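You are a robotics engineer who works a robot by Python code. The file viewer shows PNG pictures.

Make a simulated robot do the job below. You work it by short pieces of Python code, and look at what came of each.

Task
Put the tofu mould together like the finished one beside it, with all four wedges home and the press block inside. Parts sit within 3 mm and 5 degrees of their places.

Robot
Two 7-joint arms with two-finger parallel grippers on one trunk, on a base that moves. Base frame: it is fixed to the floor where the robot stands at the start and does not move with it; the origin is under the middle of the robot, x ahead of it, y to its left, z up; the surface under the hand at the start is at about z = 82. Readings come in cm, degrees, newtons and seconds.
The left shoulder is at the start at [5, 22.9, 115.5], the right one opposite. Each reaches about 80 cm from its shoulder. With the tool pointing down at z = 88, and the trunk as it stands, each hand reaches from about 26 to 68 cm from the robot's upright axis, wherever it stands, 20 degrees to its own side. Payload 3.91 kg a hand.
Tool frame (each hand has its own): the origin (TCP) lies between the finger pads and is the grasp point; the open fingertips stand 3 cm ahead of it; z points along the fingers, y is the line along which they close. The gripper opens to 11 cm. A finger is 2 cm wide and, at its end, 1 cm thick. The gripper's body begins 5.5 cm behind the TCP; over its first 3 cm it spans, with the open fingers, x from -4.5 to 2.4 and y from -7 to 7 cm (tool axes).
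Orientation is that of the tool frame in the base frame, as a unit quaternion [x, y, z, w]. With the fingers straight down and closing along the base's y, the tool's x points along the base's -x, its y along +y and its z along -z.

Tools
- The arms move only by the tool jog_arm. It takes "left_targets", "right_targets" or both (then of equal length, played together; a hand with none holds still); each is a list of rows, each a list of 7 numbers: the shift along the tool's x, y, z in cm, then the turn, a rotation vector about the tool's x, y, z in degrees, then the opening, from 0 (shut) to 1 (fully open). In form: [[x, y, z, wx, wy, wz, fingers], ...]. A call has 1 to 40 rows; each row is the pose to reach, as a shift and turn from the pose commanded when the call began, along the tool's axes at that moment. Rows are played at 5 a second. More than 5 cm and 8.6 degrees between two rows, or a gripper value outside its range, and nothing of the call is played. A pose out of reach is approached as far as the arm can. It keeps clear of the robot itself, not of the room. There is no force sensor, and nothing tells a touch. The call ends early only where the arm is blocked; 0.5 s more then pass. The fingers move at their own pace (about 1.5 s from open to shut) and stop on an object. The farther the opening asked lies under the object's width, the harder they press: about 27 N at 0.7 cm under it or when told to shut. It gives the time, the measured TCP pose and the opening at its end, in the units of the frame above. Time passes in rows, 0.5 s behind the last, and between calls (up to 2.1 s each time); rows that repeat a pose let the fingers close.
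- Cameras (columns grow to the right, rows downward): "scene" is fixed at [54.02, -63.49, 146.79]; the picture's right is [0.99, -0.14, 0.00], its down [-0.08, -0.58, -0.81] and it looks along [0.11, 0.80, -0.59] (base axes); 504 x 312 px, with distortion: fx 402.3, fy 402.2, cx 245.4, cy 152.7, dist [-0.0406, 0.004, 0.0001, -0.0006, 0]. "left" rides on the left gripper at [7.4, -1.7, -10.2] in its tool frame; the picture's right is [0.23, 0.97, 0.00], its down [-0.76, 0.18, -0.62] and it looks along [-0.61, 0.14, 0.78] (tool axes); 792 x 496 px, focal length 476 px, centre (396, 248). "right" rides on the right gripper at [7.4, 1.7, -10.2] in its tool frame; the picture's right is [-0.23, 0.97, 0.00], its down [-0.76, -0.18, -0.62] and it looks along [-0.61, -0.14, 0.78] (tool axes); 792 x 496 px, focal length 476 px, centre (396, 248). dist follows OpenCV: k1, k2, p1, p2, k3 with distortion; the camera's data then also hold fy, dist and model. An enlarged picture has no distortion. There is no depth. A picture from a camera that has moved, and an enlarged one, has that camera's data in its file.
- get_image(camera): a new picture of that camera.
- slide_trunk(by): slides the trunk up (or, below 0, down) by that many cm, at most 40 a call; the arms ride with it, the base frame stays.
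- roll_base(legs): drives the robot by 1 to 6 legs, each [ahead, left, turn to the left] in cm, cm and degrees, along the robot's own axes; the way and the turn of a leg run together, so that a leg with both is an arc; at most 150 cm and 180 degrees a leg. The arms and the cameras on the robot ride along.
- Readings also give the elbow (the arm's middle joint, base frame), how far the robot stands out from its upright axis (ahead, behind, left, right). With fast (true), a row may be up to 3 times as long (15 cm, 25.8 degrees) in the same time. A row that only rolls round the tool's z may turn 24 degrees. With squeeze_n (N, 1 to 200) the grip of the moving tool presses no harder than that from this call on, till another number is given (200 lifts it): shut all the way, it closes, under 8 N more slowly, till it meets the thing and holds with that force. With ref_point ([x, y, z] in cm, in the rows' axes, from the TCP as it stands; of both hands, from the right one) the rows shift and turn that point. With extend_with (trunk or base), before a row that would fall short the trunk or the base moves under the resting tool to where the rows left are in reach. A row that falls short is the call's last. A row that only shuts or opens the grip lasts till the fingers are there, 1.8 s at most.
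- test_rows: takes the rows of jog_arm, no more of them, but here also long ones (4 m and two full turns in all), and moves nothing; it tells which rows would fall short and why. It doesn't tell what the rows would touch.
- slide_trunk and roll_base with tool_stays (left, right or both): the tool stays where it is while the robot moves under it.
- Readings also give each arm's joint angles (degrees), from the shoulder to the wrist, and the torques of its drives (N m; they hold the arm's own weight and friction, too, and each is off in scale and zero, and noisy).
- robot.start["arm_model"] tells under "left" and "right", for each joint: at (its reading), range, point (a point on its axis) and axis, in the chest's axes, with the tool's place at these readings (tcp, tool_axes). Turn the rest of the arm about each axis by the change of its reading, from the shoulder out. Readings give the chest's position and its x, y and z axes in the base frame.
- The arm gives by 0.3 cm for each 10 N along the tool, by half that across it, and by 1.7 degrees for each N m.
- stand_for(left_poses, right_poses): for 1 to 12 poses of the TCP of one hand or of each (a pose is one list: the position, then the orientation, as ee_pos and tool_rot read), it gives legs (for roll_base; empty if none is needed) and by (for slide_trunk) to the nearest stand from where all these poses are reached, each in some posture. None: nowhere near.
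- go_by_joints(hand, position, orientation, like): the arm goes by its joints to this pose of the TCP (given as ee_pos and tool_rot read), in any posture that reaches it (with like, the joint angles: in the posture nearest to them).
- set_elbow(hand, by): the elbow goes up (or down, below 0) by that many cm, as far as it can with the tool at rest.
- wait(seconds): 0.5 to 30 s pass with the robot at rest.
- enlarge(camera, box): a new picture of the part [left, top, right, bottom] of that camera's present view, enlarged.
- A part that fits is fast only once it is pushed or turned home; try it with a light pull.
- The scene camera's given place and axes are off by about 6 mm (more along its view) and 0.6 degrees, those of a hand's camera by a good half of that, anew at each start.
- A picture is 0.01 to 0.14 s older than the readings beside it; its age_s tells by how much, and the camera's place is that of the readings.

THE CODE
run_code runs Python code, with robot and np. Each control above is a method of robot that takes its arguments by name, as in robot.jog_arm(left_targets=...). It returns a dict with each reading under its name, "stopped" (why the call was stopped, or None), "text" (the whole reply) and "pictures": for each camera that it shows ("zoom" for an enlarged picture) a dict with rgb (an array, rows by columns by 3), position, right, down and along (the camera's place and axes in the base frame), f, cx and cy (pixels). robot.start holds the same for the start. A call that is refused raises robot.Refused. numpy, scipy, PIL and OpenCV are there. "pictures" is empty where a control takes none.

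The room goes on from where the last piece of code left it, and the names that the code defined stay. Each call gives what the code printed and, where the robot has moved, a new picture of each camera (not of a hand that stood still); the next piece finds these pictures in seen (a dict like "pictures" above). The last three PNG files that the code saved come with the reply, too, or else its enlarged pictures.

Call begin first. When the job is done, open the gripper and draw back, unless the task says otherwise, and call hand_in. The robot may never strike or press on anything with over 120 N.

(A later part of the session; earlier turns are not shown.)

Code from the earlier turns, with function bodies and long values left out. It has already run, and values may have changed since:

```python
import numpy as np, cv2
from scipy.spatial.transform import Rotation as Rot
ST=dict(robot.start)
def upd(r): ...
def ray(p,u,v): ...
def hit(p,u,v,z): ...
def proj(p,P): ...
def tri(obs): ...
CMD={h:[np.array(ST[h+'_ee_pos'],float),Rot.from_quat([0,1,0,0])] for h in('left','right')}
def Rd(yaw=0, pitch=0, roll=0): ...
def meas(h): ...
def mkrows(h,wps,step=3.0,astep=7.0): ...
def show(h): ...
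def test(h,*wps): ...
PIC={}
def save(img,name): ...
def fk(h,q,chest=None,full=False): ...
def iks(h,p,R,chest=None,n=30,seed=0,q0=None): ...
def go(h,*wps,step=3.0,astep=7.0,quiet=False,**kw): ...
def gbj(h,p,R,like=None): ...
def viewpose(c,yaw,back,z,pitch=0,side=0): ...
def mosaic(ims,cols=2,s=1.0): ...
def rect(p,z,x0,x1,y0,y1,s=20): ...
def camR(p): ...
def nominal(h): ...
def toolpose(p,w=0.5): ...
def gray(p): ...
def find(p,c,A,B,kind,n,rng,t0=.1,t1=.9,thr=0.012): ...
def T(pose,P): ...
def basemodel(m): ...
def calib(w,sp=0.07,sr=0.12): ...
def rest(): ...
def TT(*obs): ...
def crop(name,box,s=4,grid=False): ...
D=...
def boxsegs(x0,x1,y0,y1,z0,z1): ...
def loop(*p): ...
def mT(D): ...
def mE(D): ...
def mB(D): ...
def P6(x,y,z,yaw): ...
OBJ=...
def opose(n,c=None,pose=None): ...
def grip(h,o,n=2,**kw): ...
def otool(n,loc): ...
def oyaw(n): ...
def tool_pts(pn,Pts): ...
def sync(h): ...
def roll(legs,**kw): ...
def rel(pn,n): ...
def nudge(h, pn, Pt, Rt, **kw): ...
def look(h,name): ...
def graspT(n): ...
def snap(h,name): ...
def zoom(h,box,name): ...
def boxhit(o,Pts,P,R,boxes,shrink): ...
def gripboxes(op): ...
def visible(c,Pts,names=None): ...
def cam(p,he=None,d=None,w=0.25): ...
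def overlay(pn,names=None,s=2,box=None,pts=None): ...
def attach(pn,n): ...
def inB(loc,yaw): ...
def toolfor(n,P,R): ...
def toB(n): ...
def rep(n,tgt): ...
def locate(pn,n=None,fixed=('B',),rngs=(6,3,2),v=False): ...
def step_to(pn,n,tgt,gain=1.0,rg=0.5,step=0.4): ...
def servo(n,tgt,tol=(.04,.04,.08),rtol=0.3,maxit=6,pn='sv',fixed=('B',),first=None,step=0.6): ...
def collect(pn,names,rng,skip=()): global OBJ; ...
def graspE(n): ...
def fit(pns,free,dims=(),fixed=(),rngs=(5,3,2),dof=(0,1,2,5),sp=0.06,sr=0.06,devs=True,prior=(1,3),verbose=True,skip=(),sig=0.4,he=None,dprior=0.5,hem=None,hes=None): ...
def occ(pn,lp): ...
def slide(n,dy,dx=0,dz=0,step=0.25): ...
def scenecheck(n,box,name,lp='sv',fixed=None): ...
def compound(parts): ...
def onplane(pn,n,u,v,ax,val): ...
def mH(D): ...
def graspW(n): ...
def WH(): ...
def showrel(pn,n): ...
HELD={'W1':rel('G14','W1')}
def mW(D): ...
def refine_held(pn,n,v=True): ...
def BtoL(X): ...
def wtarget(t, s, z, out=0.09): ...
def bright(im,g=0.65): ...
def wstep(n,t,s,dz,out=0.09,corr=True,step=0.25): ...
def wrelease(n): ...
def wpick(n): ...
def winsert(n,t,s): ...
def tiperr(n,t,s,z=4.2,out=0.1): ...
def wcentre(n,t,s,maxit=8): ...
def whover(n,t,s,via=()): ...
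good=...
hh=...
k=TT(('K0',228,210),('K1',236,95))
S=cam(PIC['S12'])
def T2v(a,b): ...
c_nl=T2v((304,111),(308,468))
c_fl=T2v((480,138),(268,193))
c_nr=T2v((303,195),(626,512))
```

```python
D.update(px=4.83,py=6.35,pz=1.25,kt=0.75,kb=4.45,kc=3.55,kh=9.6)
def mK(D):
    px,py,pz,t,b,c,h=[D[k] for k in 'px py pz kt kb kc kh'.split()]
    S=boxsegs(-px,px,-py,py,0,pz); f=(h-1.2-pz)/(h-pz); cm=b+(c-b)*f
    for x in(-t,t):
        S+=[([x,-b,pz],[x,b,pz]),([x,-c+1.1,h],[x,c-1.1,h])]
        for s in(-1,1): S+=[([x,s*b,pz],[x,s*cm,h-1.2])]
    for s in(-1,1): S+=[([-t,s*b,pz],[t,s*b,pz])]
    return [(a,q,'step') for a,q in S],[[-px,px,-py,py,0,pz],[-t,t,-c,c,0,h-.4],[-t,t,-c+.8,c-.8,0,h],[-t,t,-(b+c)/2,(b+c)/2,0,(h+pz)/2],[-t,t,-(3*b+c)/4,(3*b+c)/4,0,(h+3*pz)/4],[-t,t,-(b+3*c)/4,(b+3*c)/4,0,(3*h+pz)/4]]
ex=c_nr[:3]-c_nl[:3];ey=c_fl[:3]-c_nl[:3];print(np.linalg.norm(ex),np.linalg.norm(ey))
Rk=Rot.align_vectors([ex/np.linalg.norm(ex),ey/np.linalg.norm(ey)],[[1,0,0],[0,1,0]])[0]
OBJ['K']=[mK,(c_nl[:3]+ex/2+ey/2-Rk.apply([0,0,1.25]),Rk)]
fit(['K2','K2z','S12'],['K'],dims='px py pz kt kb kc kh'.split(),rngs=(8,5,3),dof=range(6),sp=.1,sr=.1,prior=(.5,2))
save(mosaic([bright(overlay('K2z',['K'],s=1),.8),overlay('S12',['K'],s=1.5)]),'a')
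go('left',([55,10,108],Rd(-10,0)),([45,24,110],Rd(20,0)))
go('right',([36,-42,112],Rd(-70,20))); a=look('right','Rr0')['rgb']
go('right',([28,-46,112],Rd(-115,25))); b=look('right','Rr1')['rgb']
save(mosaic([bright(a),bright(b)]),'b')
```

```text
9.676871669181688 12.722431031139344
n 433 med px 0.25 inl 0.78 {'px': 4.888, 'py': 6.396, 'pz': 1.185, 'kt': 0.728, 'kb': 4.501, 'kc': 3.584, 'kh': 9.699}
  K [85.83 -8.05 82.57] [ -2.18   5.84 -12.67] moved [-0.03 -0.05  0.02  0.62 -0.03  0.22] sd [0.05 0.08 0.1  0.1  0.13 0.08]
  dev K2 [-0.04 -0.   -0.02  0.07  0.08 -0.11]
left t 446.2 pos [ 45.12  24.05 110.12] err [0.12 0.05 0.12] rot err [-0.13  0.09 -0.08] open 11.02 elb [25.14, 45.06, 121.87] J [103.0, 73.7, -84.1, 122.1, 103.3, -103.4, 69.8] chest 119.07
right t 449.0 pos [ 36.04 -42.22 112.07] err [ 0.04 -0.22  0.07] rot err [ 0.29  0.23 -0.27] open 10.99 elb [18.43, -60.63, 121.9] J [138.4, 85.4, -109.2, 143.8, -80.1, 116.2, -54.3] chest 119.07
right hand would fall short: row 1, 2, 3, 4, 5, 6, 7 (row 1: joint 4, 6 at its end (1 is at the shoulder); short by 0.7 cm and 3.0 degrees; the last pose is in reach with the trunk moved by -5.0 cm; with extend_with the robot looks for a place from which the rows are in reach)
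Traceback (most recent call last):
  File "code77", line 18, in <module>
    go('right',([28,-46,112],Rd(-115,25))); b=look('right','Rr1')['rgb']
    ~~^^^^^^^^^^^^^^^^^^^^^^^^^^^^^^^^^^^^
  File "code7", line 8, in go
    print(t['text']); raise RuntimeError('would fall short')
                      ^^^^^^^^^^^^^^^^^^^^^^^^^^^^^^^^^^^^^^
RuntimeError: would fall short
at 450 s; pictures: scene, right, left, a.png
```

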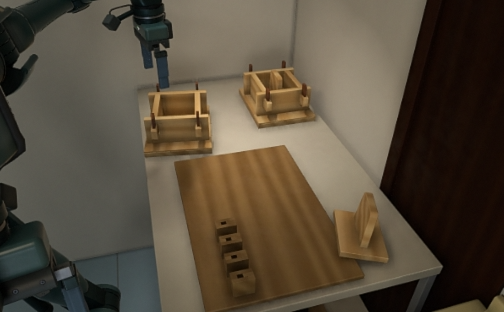

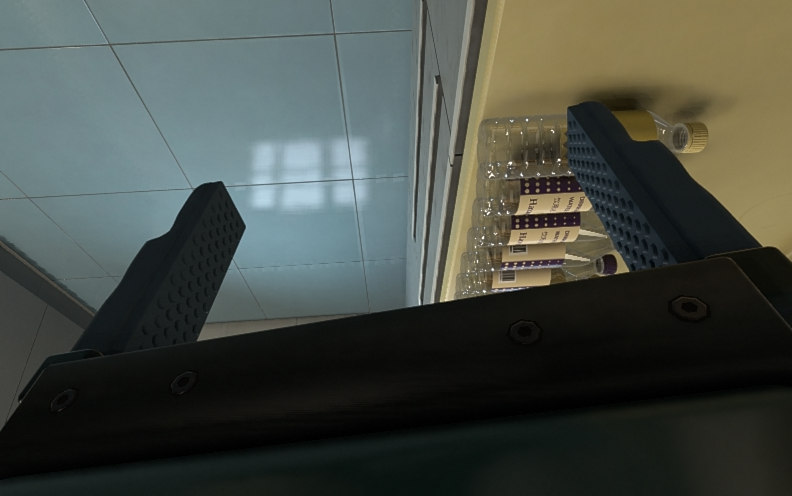

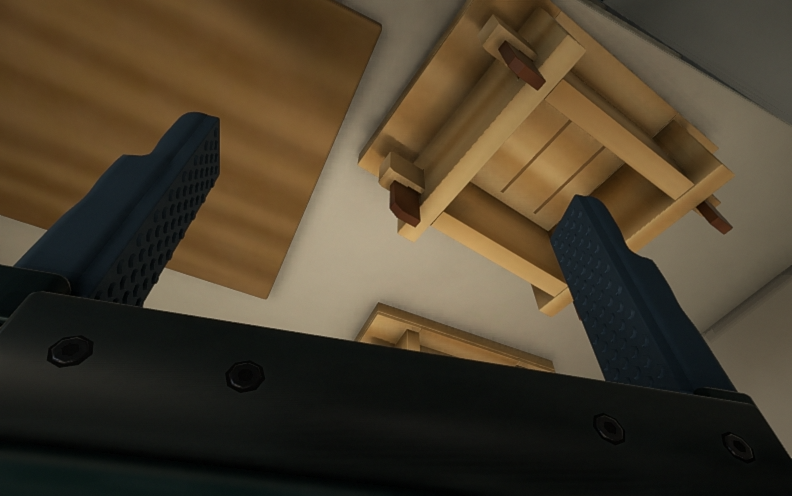

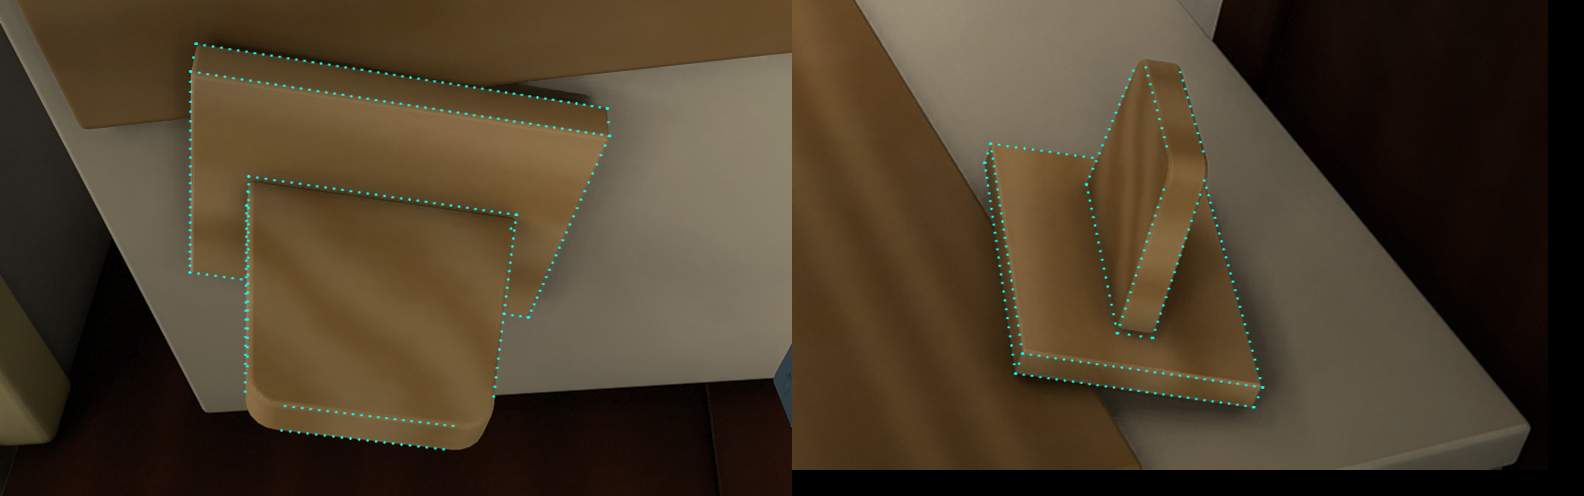

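```python
p=PIC['Rr0']
print('back wall',hit(p,0,240,0),hit(p,95,315,0),'far',hit(p,300,318,0),'counter',hit(p,412,35,0),hit(p,408,300,0))
Pk,Rk=OBJ['K'][1]
def graspK(sgn): 
    Pk,Rk=OBJ['K'][1]
    return Pk+Rk.apply([0,0,D['kh']-0.6]), Rk*Rd(90*sgn)
for st in [(11,-16,-50),(10,-14,-50),(10,-16,-45)]:
  for sgn in(1,-1):
    Pg,Rg=graspK(sgn)
    for dz in (0,8):
        o=iks('left',Pg+[0,0,dz],Rg,chest=[st[0],st[1],117,st[2]],n=1,q0=[85,30,-85,60,85,-90,60*sgn+20])
        print(st,sgn,dz,[(round(a[0]),a[1].round().tolist(),a[2].round().tolist()) for a in o])
```

```text
back wall [ -98.26 -214.5     0.  ] [ -89.28 -288.38    0.  ] far [  19.95 -296.12    0.  ] counter [  57.49 -109.09   -0.  ] [  81.39 -273.45    0.  ]
(11, -16, -50) 1 0 [(26, [73.0, 70.0, -77.0, 47.0, 91.0, -89.0, 104.0], [61.0, 4.0, 114.0])]
(11, -16, -50) 1 8 [(17, [89.0, 71.0, -85.0, 49.0, 91.0, -98.0, 105.0], [61.0, 4.0, 117.0])]
(11, -16, -50) -1 0 [(26, [73.0, 70.0, -77.0, 47.0, 91.0, -89.0, -76.0], [61.0, 4.0, 114.0])]
(11, -16, -50) -1 8 [(17, [89.0, 71.0, -85.0, 49.0, 91.0, -98.0, -75.0], [61.0, 4.0, 117.0])]
(10, -14, -50) 1 0 [(25, [75.0, 65.0, -77.0, 40.0, 90.0, -90.0, 102.0], [61.0, 3.0, 113.0])]
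(10, -14, -50) 1 8 [(17, [90.0, 66.0, -85.0, 43.0, 90.0, -98.0, 104.0], [61.0, 4.0, 117.0])]
(10, -14, -50) -1 0 [(25, [75.0, 65.0, -77.0, 40.0, 90.0, -90.0, -78.0], [61.0, 3.0, 113.0])]
(10, -14, -50) -1 8 [(17, [90.0, 66.0, -85.0, 43.0, 90.0, -98.0, -76.0], [61.0, 4.0, 117.0])]
(10, -16, -45) 1 0 [(24, [77.0, 56.0, -77.0, 33.0, 87.0, -91.0, 98.0], [60.0, 1.0, 113.0])]
(10, -16, -45) 1 8 [(17, [90.0, 58.0, -85.0, 36.0, 89.0, -98.0, 100.0], [60.0, 2.0, 117.0])]
(10, -16, -45) -1 0 [(24, [77.0, 56.0, -77.0, 33.0, 87.0, -91.0, -82.0], [60.0, 1.0, 113.0])]
(10, -16, -45) -1 8 [(17, [90.0, 58.0, -85.0, 36.0, 89.0, -98.0, -80.0], [60.0, 2.0, 117.0])]
at 450 s; pictures: none, as the robot has not moved
```

```python
go('right',([39,-38,113],Rd(-10,0)))
roll([[0,0,-47]])
roll([[6.6,-6.1,0]])
```

```text
right t 451.8 pos [ 39.15 -38.12 113.16] err [ 0.15 -0.12  0.16] rot err [ 0.23 -0.02 -0.21] open 10.99 elb [20.37, -60.25, 123.72] J [133.2, 80.9, -106.9, 131.9, -67.2, 104.4, -116.7] chest 119.48
None [10.11, -7.05, -46.9] [40.3, 29.5, 58.5, 59.6]
left t 454.9 pos [ 56.69 -11.78 110.16] err [0.   0.13 0.05] rot err [ 0.08 -0.02  0.17] open 11.02 elb [58.4, 17.03, 121.99] J [102.5, 73.8, -84.5, 122.3, 102.7, -102.8, 69.8] chest 119.48
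right t 454.9 pos [  6.83 -49.67 113.16] err [-0.12  0.01  0.08] rot err [ 0.01 -0.03  0.02] open 10.99 elb [-22.1, -50.16, 123.67] J [133.2, 81.0, -106.9, 132.0, -67.3, 104.4, -116.5] chest 119.48
None [9.92, -16.13, -47.0] [40.3, 29.5, 58.4, 59.6]
left t 457.0 pos [ 56.66 -20.85 110.12] err [ 0.03  0.04 -0.01] rot err [-0.08  0.01  0.1 ] open 11.02 elb [58.25, 8.23, 121.79] J [102.5, 73.8, -84.5, 122.3, 102.7, -102.8, 69.8] chest 119.51
right t 457.0 pos [  6.91 -58.62 113.02] err [-0.06  0.04 -0.09] rot err [ 0.01  0.   -0.12] open 10.99 elb [-22.31, -59.73, 123.84] J [133.3, 81.0, -106.9, 132.0, -67.3, 104.4, -116.5] chest 119.51
at 457 s; pictures: scene, right, left
```

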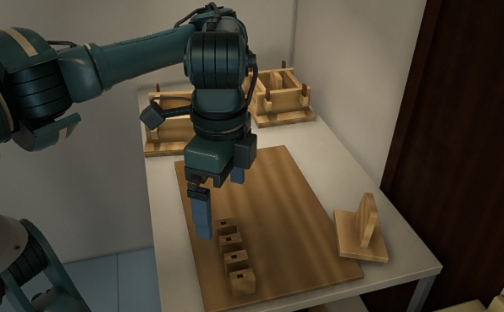

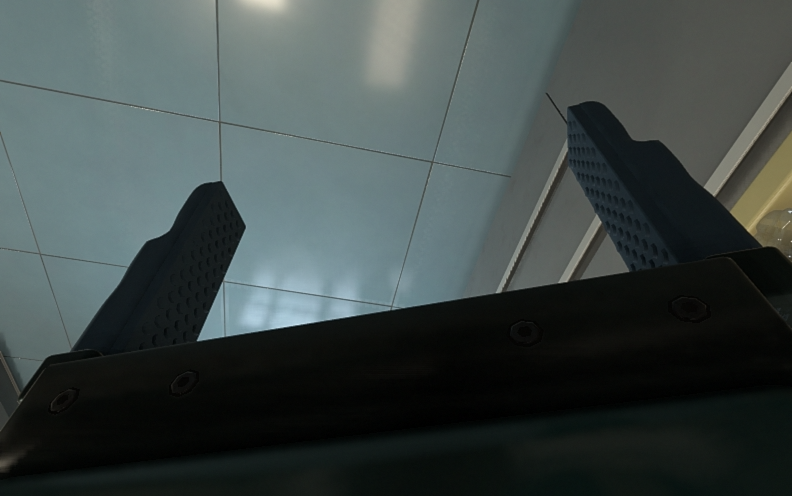

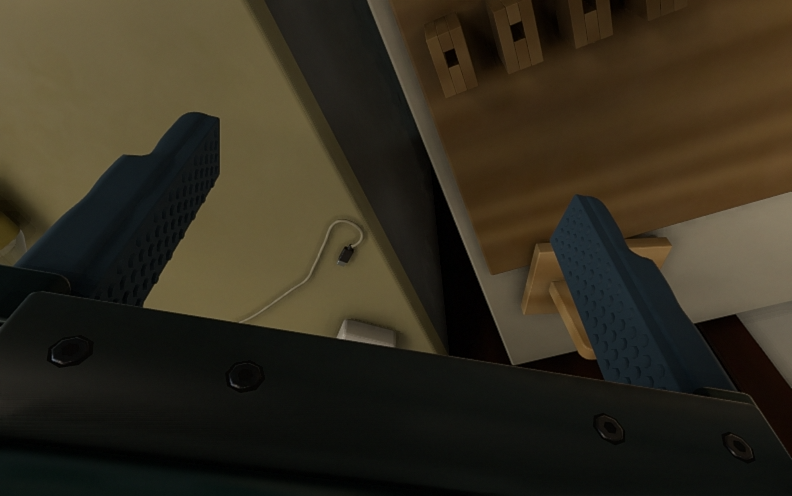

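```python
c=cam(PIC['K2']); print('table edge',hit(c,309,254,81.9),hit(c,550,241,81.9),hit(c,790,226,81.9))
go('left',([72,-12,105],Rd(0,5))); look('left','K3')
go('left',([81,-16,103],Rd(70,0),1.0)); look('left','K4')
go('left',([83,-8,104],Rd(70,-10))); look('left','K5')
fit(['K3','K4','K5'],['K'],rngs=(10,5,3),dof=range(6),sp=.08,sr=.08,prior=(.5,1))
fit(['K3','K4','K5'],['K'],dims='px py pz kt kb kc kh'.split(),rngs=(3,2),dof=range(6),sp=.08,sr=.08,prior=(.5,1),dprior=.1)
save(mosaic([bright(overlay(n,['K'],s=1),.6) for n in['K3','K4','K5']]),'a')
```

```text
table edge [ 99.91 -17.11  81.9 ] [97.03  7.49 81.9 ] [94.3  28.21 81.9 ]
left t 458.7 pos [ 72.2  -12.01 104.89] err [ 0.2  -0.01 -0.11] rot err [-0.22  0.07 -0.12] open 11.02 elb [55.43, 13.68, 120.21] J [93.6, 85.8, -86.1, 102.1, 87.5, -95.0, 62.8] chest 119.51
left t 461.9 pos [ 81.01 -16.02 103.  ] err [ 0.01 -0.02  0.  ] rot err [-0.13  0.19  0.21] open 11.02 elb [59.5, 5.23, 119.45] J [88.6, 67.8, -83.2, 69.2, 87.8, -95.0, 118.6] chest 119.51
left t 463.4 pos [ 82.91  -7.69 103.77] err [-0.09  0.31 -0.23] rot err [-0.33  0.28  0.11] open 11.02 elb [57.93, 9.79, 119.34] J [86.4, 77.1, -79.1, 62.7, 96.0, -94.0, 103.4] chest 119.51
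n 338 med px 0.28 inl 0.76 {}
  K [85.84 -7.92 82.65] [ -2.27   6.34 -12.67] moved [0.05 0.13 0.08 0.03 0.5  0.  ] sd [0.05 0.05 0.05 0.13 0.09 0.08]
  dev K3 [-0.04 -0.07  0.    0.    0.03 -0.04]
  dev K4 [ 0.02 -0.01 -0.01 -0.03 -0.07 -0.01]
  dev K5 [0.02 0.07 0.01 0.02 0.04 0.03]
n 329 med px 0.2 inl 0.88 {'px': 4.878, 'py': 6.393, 'pz': 1.186, 'kt': 0.764, 'kb': 4.402, 'kc': 3.515, 'kh': 9.637}
  K [85.82 -7.95 82.72] [ -2.23   6.32 -12.64] moved [-0.03 -0.03  0.07  0.03 -0.02  0.03] sd [0.06 0.06 0.14 0.15 0.11 0.08]
  dev K3 [-0.01 -0.07 -0.01 -0.    0.03 -0.05]
  dev K4 [ 0.01 -0.02  0.03 -0.02 -0.05 -0.01]
  dev K5 [ 0.01  0.09 -0.02  0.03  0.03  0.04]
at 464 s; pictures: scene, left, a.png
```

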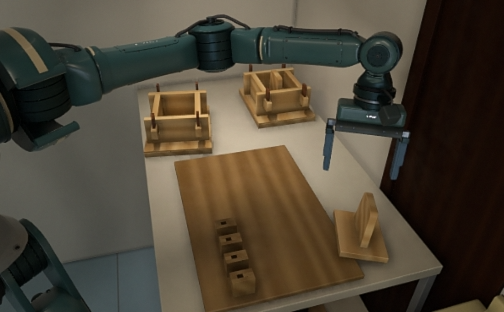

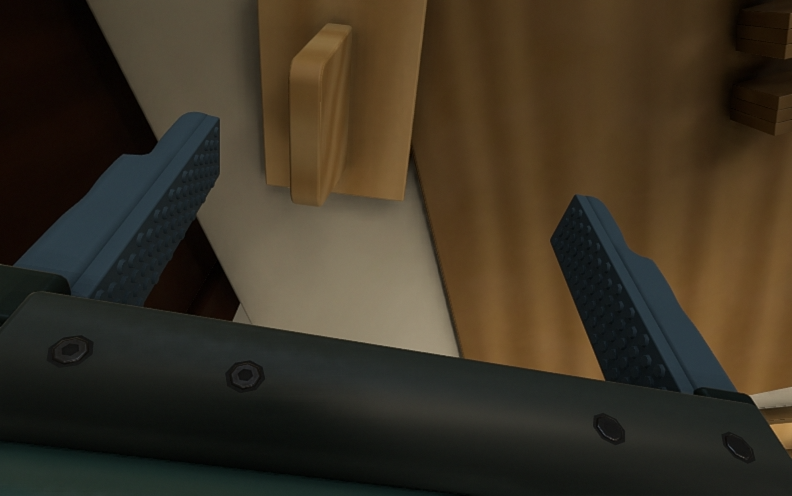

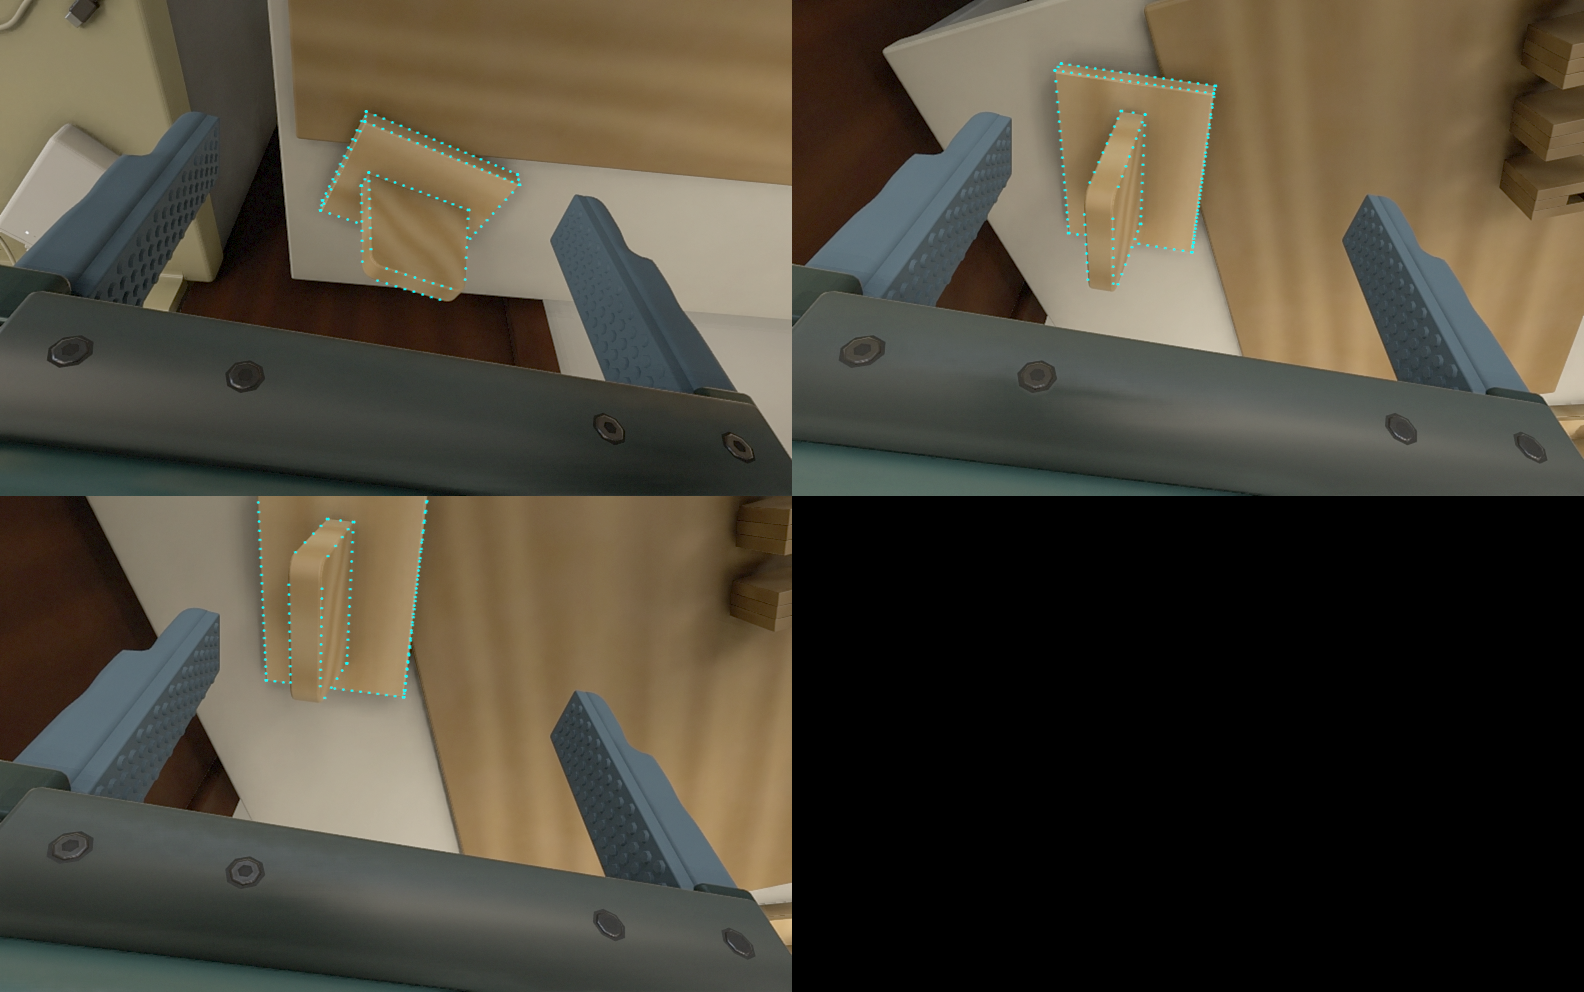

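```python
Pg,Rg=graspK(1); up=OBJ['K'][1][1].apply([0,0,1]); print(Pg)
go('left',(None,None,0.4),(None,None,0.4),(None,None,0.4),check=False,quiet=True)
go('left',([85,-7.7,100],Rg),(Pg+5*up,Rg),step=1.5,astep=4)
look('left','g1'); fit(['g1'],[],fixed=['K'],rngs=(8,4,2),sp=0.1,sr=0.08)
go('left',nudge('left','g1',Pg,Rg),step=1.0)
look('left','g2'); fit(['g2'],[],fixed=['K'],rngs=(8,4,2),sp=0.1,sr=0.08)
def showK(pn):
    p,R=rel(pn,'K');print('K in tool',p,np.degrees((R*Rd(90)).as_rotvec()))
showK('g2'); save(bright(overlay('g2',['K'],s=2),.8),'a')
```

```text
[86.86 -7.82 91.7 ]
left t 467.2 pos [87.49 -7.61 96.58] err [ 0.05  0.14 -0.08] rot err [-0.34  0.07  0.02] open 4.43 elb [60.7, 0.46, 116.95] J [81.4, 59.0, -81.7, 30.9, 90.1, -92.8, 96.2] chest 119.51
n 91 med px 0.17 inl 0.96 {}
  dev g1 [-0.11 -0.04  0.   -0.04 -0.1  -0.03]
left t 469.2 pos [86.95 -7.94 91.8 ] err [-0.07  0.12 -0.05] rot err [ 0.13  0.08 -0.18] open 4.43 elb [60.98, 0.03, 115.22] J [74.9, 57.8, -80.3, 30.8, 91.3, -87.7, 96.7] chest 119.51
n 137 med px 0.16 inl 0.94 {}
  dev g2 [-0.12 -0.01  0.04 -0.02 -0.19  0.  ]
K in tool [-0.13 -0.    9.15] [-0.11  0.23 -0.03]
at 470 s; pictures: scene, left, a.png
```

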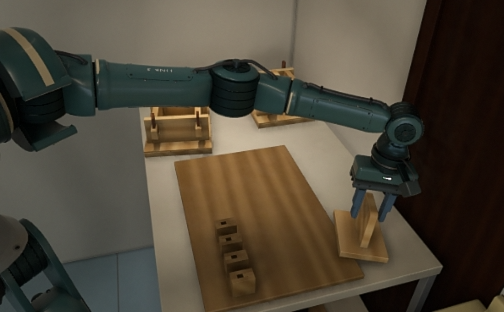

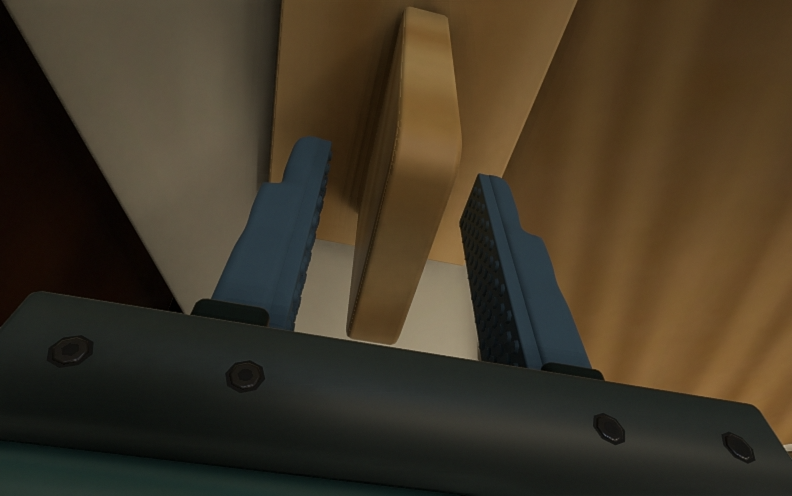

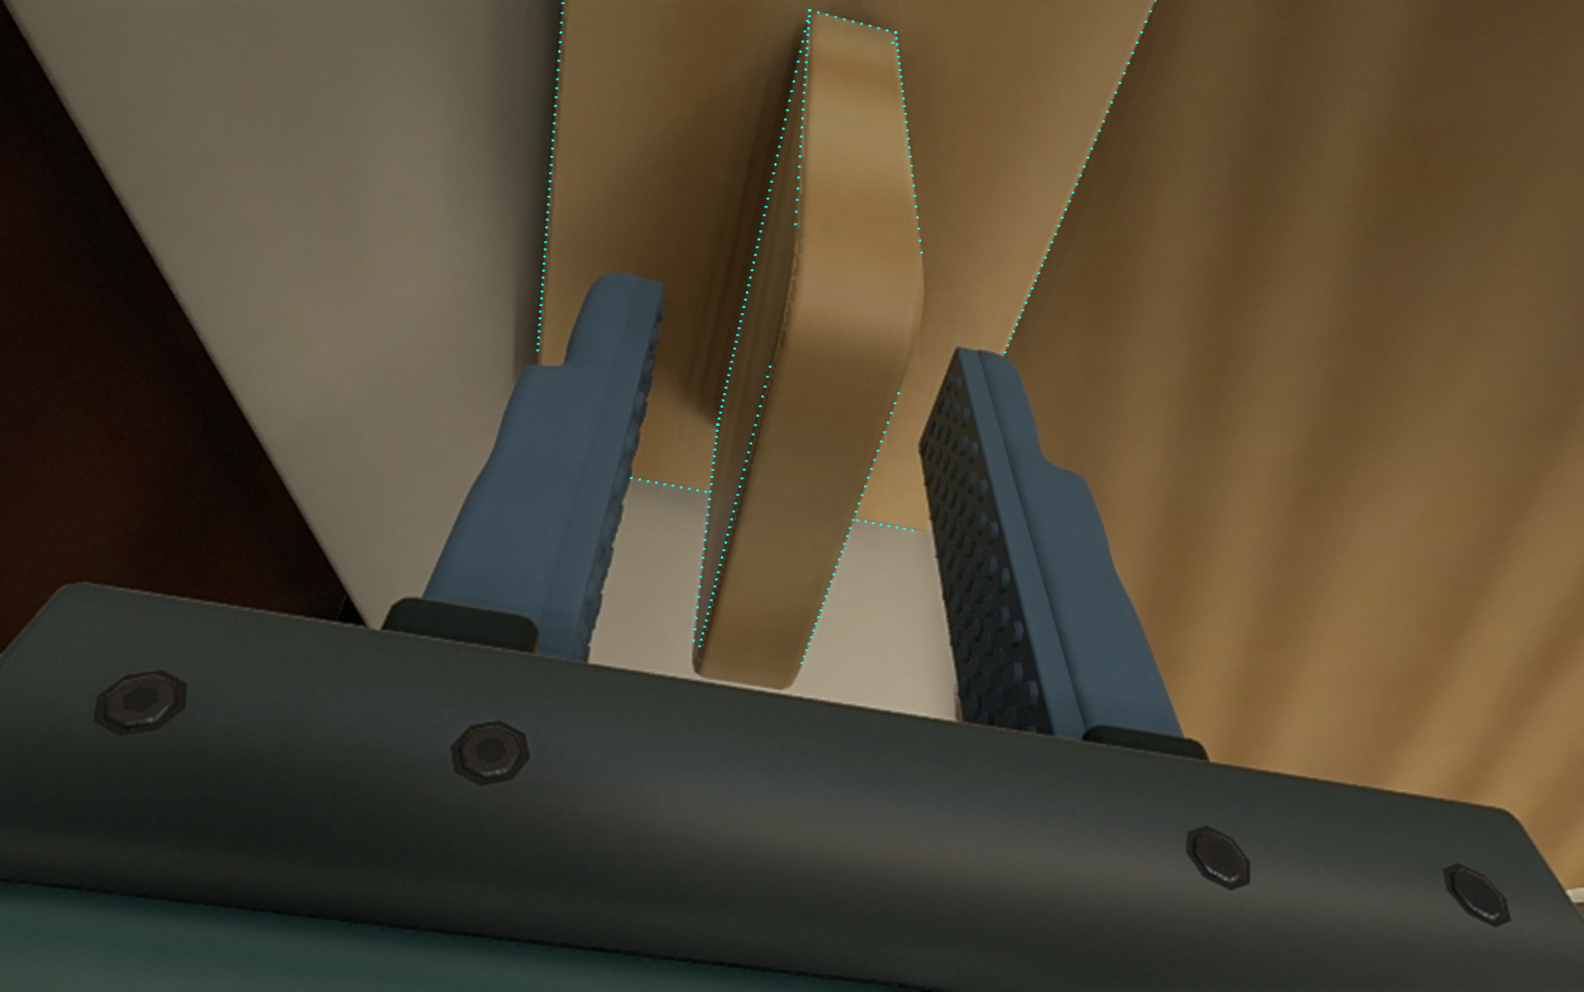

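```python
grip('left',0.19,1,quiet=True); grip('left',0.0,3)
assert 1.2<ST['left_opening']<1.8
look('left','g3'); fit(['g3'],[],fixed=['K'],rngs=(6,3,2),sp=0.1,sr=0.15); showK('g3')
HELD.clear(); HELD['K']=rel('g3','K')
p0=CMD['left'][0]
go('left',(p0+[0,0,1.5],None,None,0.5),(p0+[-1,0,5],None,None,1.0),([78,-10,103],Rd(77),None,1.5),astep=3)
go('left',([62,-24,108],Rd(45)),step=2,astep=5)
look('left','g4'); attach('g4','K')
fit(['g4'],['K'],rngs=(6,3,2),devs=False,dof=range(6),prior=(.1,.5)); showK('g4'); HELD['K']=rel('g4','K')
save(bright(overlay('g4',['K'],s=2),.8),'a')
```

```text
left t 471.4 pos [86.97 -7.99 91.78] err [-0.05  0.07 -0.07] rot err [ 0.13  0.08 -0.18] open 1.55 elb [60.17, -0.08, 115.07] J [74.9, 57.6, -80.3, 30.6, 91.3, -87.7, 96.6] chest 119.51
n 98 med px 0.09 inl 0.97 {}
  dev g3 [-0.09 -0.02  0.04  0.01 -0.18 -0.07]
K in tool [-0.13  0.03  9.15] [-0.08  0.26 -0.1 ]
left t 475.2 pos [ 78.02  -9.93 103.2 ] err [0.02 0.07 0.2 ] rot err [ 0.    0.   -0.07] open 1.55 elb [57.06, 11.4, 119.24] J [83.4, 80.5, -78.1, 82.8, 88.3, -95.3, 126.1] chest 119.78
left t 477.7 pos [ 62.02 -24.01 108.01] err [ 0.02 -0.01  0.01] rot err [ 0.11  0.04 -0.08] open 1.55 elb [59.82, 4.99, 119.35] J [85.8, 67.5, -71.4, 109.7, 93.6, -104.4, 134.5] chest 119.78
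n 96 med px 0.17 inl 0.96 {}
  K [ 62.13 -23.88  98.88] [ -0.48   0.1  -44.97] moved [ 0.01 -0.01  0.02 -0.1   0.05 -0.04] sd [0.01 0.01 0.02 0.14 0.1  0.07]
K in tool [-0.12  0.01  9.13] [-0.04  0.36 -0.06]
at 478 s; pictures: scene, left, a.png
```

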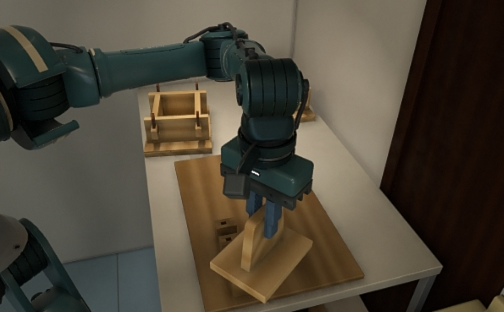

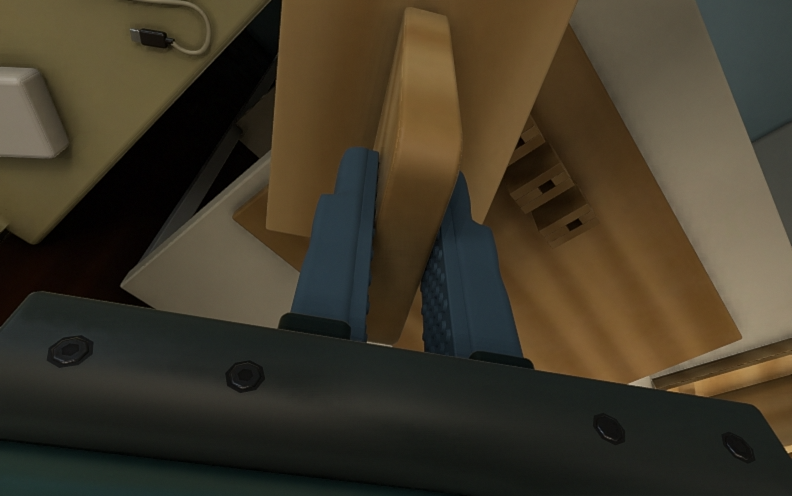

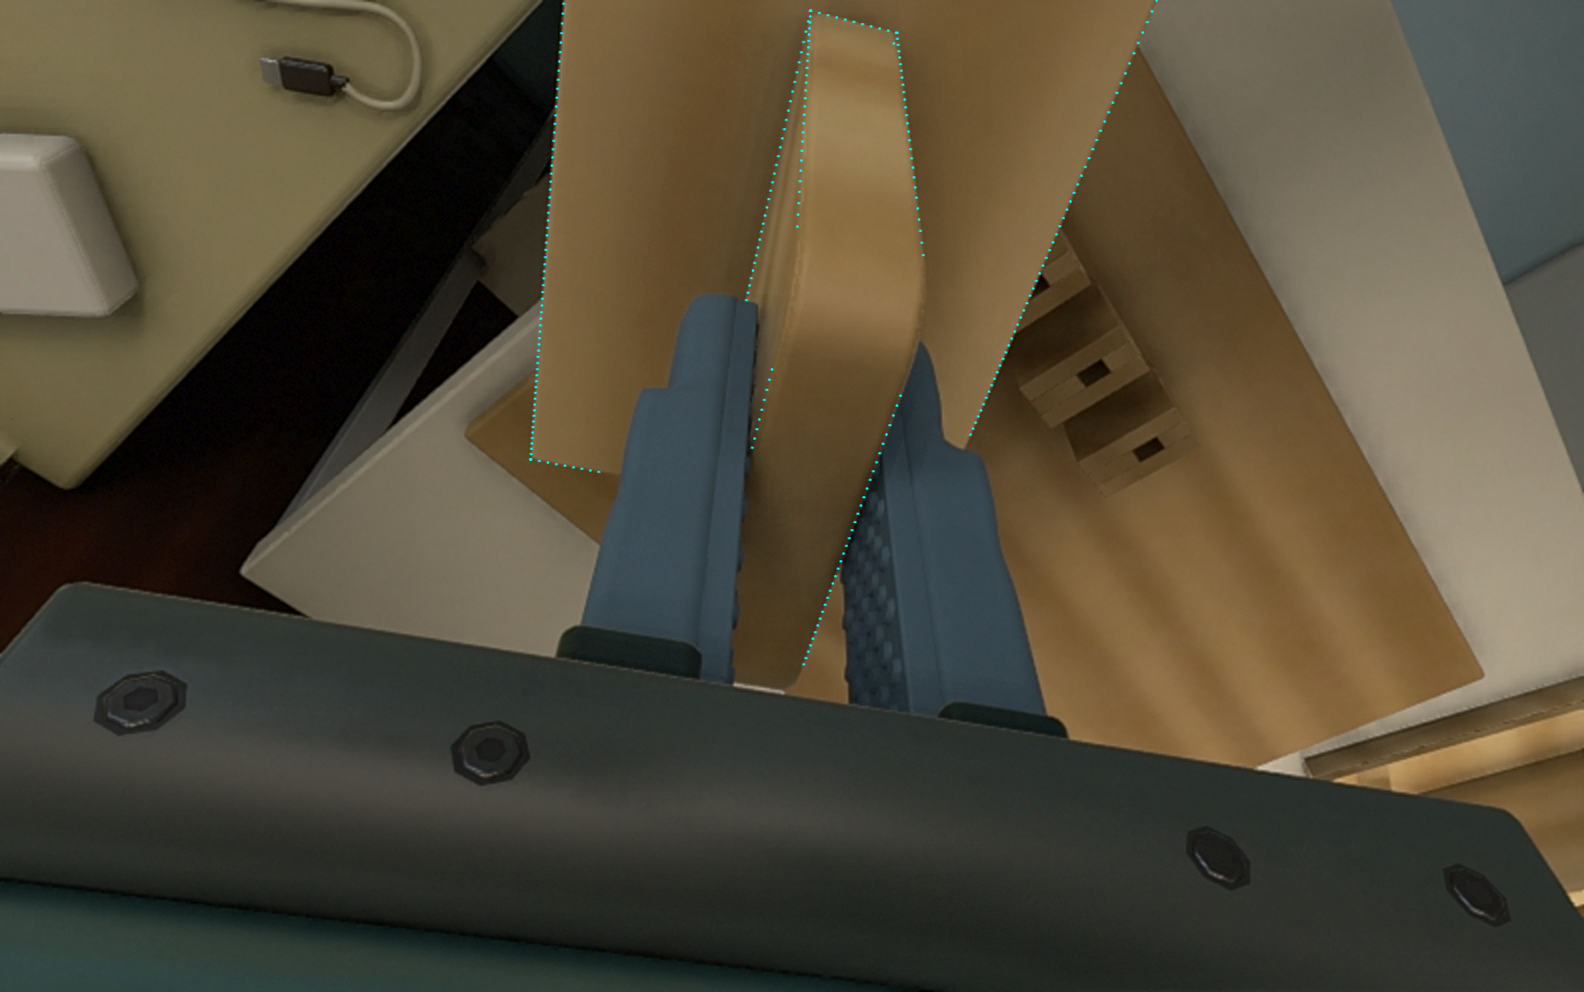

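```python
roll([[-6.6,6.1,0]])
roll([[0,0,47]])
FX=('B','T1','T2','E1','E2')
Pt,Rt=toolfor('K',*inB([0,0,12],0)); print(Pt)
go('left',([Pt[0],Pt[1]-7,108],Rt),step=2,astep=4)
look('left','N0'); locate('N0','K',fixed=FX,rngs=(10,5,2),v=True)
go('left',([Pt[0],Pt[1],105],Rt),step=1.5)
look('left','sv'); locate('sv','K',fixed=FX,rngs=(10,5,2),v=True); rep('K',[0,0,12,0])
save(mosaic([overlay('N0',s=1),overlay('sv',s=1)]),'a')
```

```text
None [9.63, -6.8, -46.9] [47.1, 29.5, 57.6, 59.6]
left t 480.2 pos [ 62.03 -15.02 107.98] err [ 0.06 -0.1   0.02] rot err [ 0.03 -0.    0.16] open 1.55 elb [59.76, 13.96, 118.92] J [85.7, 67.6, -71.4, 109.7, 93.6, -104.2, 134.5] chest 119.82
right t 480.2 pos [  6.85 -49.5  112.98] err [ 0.02  0.1  -0.1 ] rot err [ 0.01 -0.08  0.02] open 10.99 elb [-21.97, -50.75, 124.21] J [133.0, 81.1, -107.2, 132.2, -67.7, 104.1, -116.6] chest 119.82
None [9.83, -6.79, 0.3] [47.1, 29.5, 57.6, 59.6]
left t 483.1 pos [ 51.1   25.94 107.9 ] err [ 0.1  -0.06 -0.02] rot err [0.04 0.17 0.02] open 1.55 elb [28.4, 43.81, 119.4] J [85.7, 67.6, -71.4, 109.7, 93.6, -104.2, 134.5] chest 119.82
right t 483.1 pos [ 39.08 -38.07 113.16] err [-0.05  0.03  0.02] rot err [-0.06 -0.03 -0.04] open 10.99 elb [20.22, -60.21, 124.06] J [133.0, 81.1, -107.2, 132.2, -67.7, 104.1, -116.6] chest 119.82
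[ 48.24  39.6  104.84]
left t 484.3 pos [ 48.25  32.5  107.92] err [ 0.01 -0.1  -0.08] rot err [ 0.04 -0.2   0.05] open 1.55 elb [22.2, 46.2, 119.71] J [84.0, 79.1, -69.8, 110.8, 93.5, -103.9, 120.3] chest 119.82
n 49 med px 0.2 inl 0.94 {}
  dev N0 [ 0.09  0.03 -0.04  0.    0.01  0.02]
left t 486.4 pos [ 48.4   39.58 105.01] err [ 0.16 -0.02  0.01] rot err [-0.04 -0.28  0.21] open 1.55 elb [19.34, 46.59, 119.53] J [79.6, 84.7, -71.0, 102.9, 90.4, -98.6, 106.6] chest 119.82
n 48 med px 0.28 inl 0.81 {}
  dev sv [ 0.13 -0.    0.09  0.01  0.06  0.05]
K in base [ 0.07  0.07 12.28] err [0.07 0.07 0.28] rot [ 0.18 -0.11  0.11]
at 487 s; pictures: scene, right, left, a.png
```

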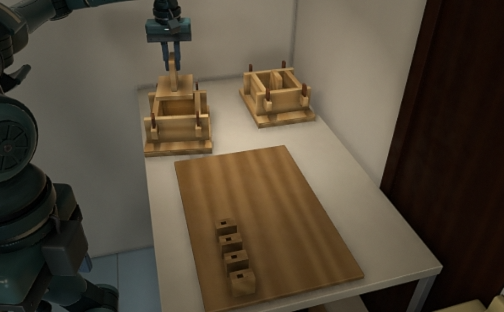

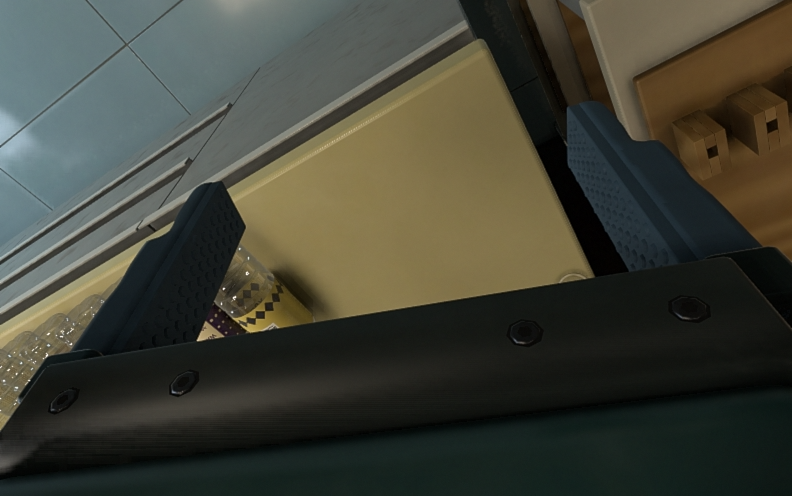

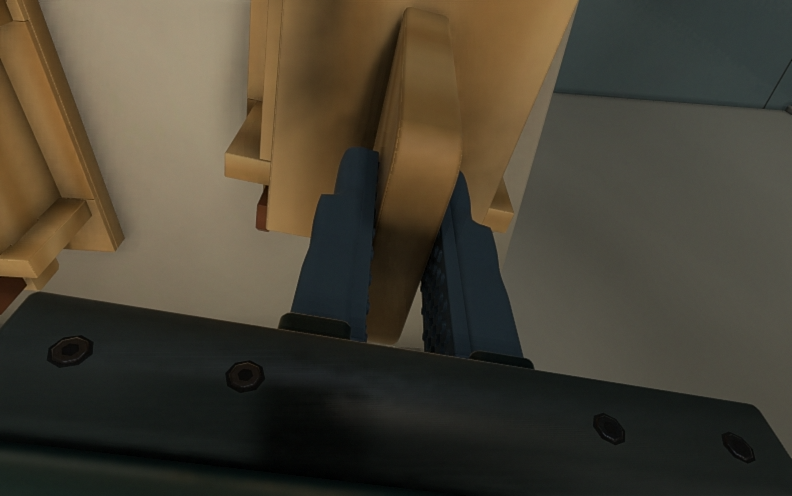

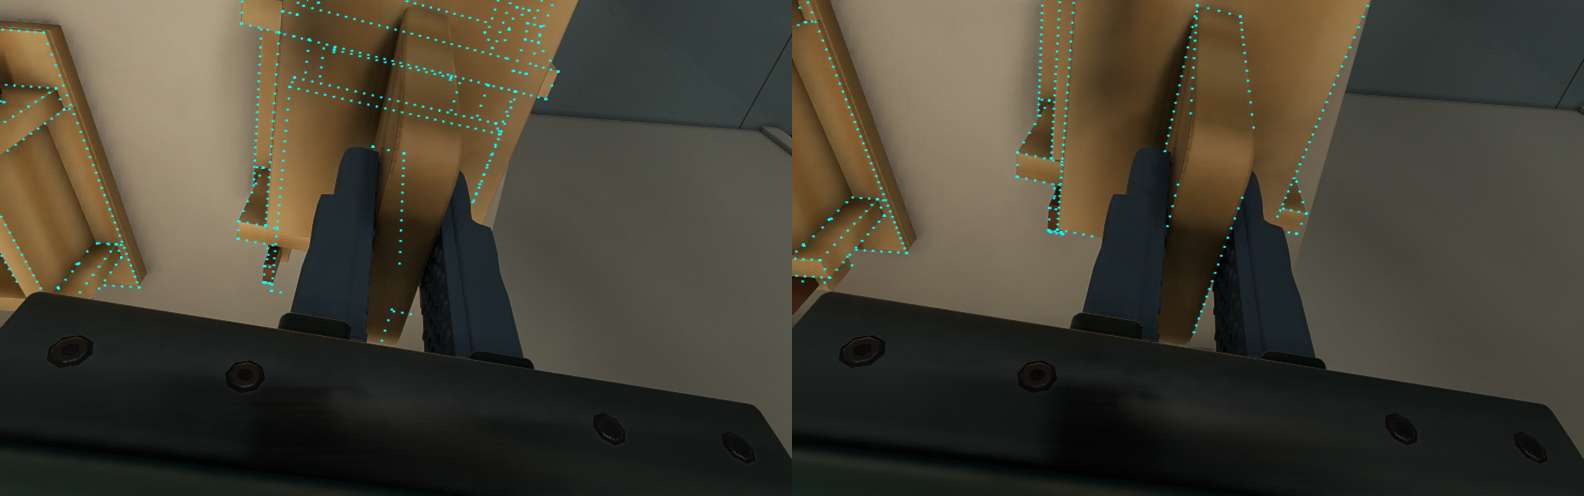

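```python
FK=('B','T1','T2','E1','E2','W1','W2')
servo('K',[0.02,0,9.0,-0.05],first='sv',fixed=FK,maxit=1,step=0.8)
ok=servo('K',[0.02,0,7.8,-0.05],first='sv',fixed=FK,maxit=3,tol=(.05,.05,.1),rtol=.35)
a=overlay('sv',s=2)
zoom('scene',[130,72,230,140],'S13'); occ('S13','sv'); keep=OBJ['K'][1]
fit(['S13'],['K'],rngs=(4,2),dof=(0,1,5),sig=0.2); rep('K',[0.02,0,7.8,-0.05])
save(a,'a');save(overlay('S13',s=3),'b'); OBJ['K'][1]=keep
```

```text
K in base [-0.01 -0.08  8.94] err [-0.03 -0.08 -0.06] rot [ 0.13 -0.14  0.19]
K in base [-0.05  0.03  7.75] err [-0.07  0.03 -0.05] rot [-0.25  0.39  0.13]
K in base [0.01 0.06 7.81] err [-0.01  0.06  0.01] rot [-0.02  0.04 -0.1 ]
K in base [ 0.1  -0.04  7.75] err [ 0.08 -0.04 -0.05] rot [-0.05 -0.01 -0.11]
n 119 med px 0.32 inl 0.61 {}
  K [48.3  39.66 91.46] [-0.05 -0.01 -1.54] moved [-0.04 -0.07  0.    0.    0.    0.07] sd [0.01 0.02 0.11]
K in base [ 0.07 -0.12  7.75] err [ 0.05 -0.12 -0.05] rot [-0.05 -0.01 -0.04]
at 492 s; pictures: scene, left, a.png, b.png
```

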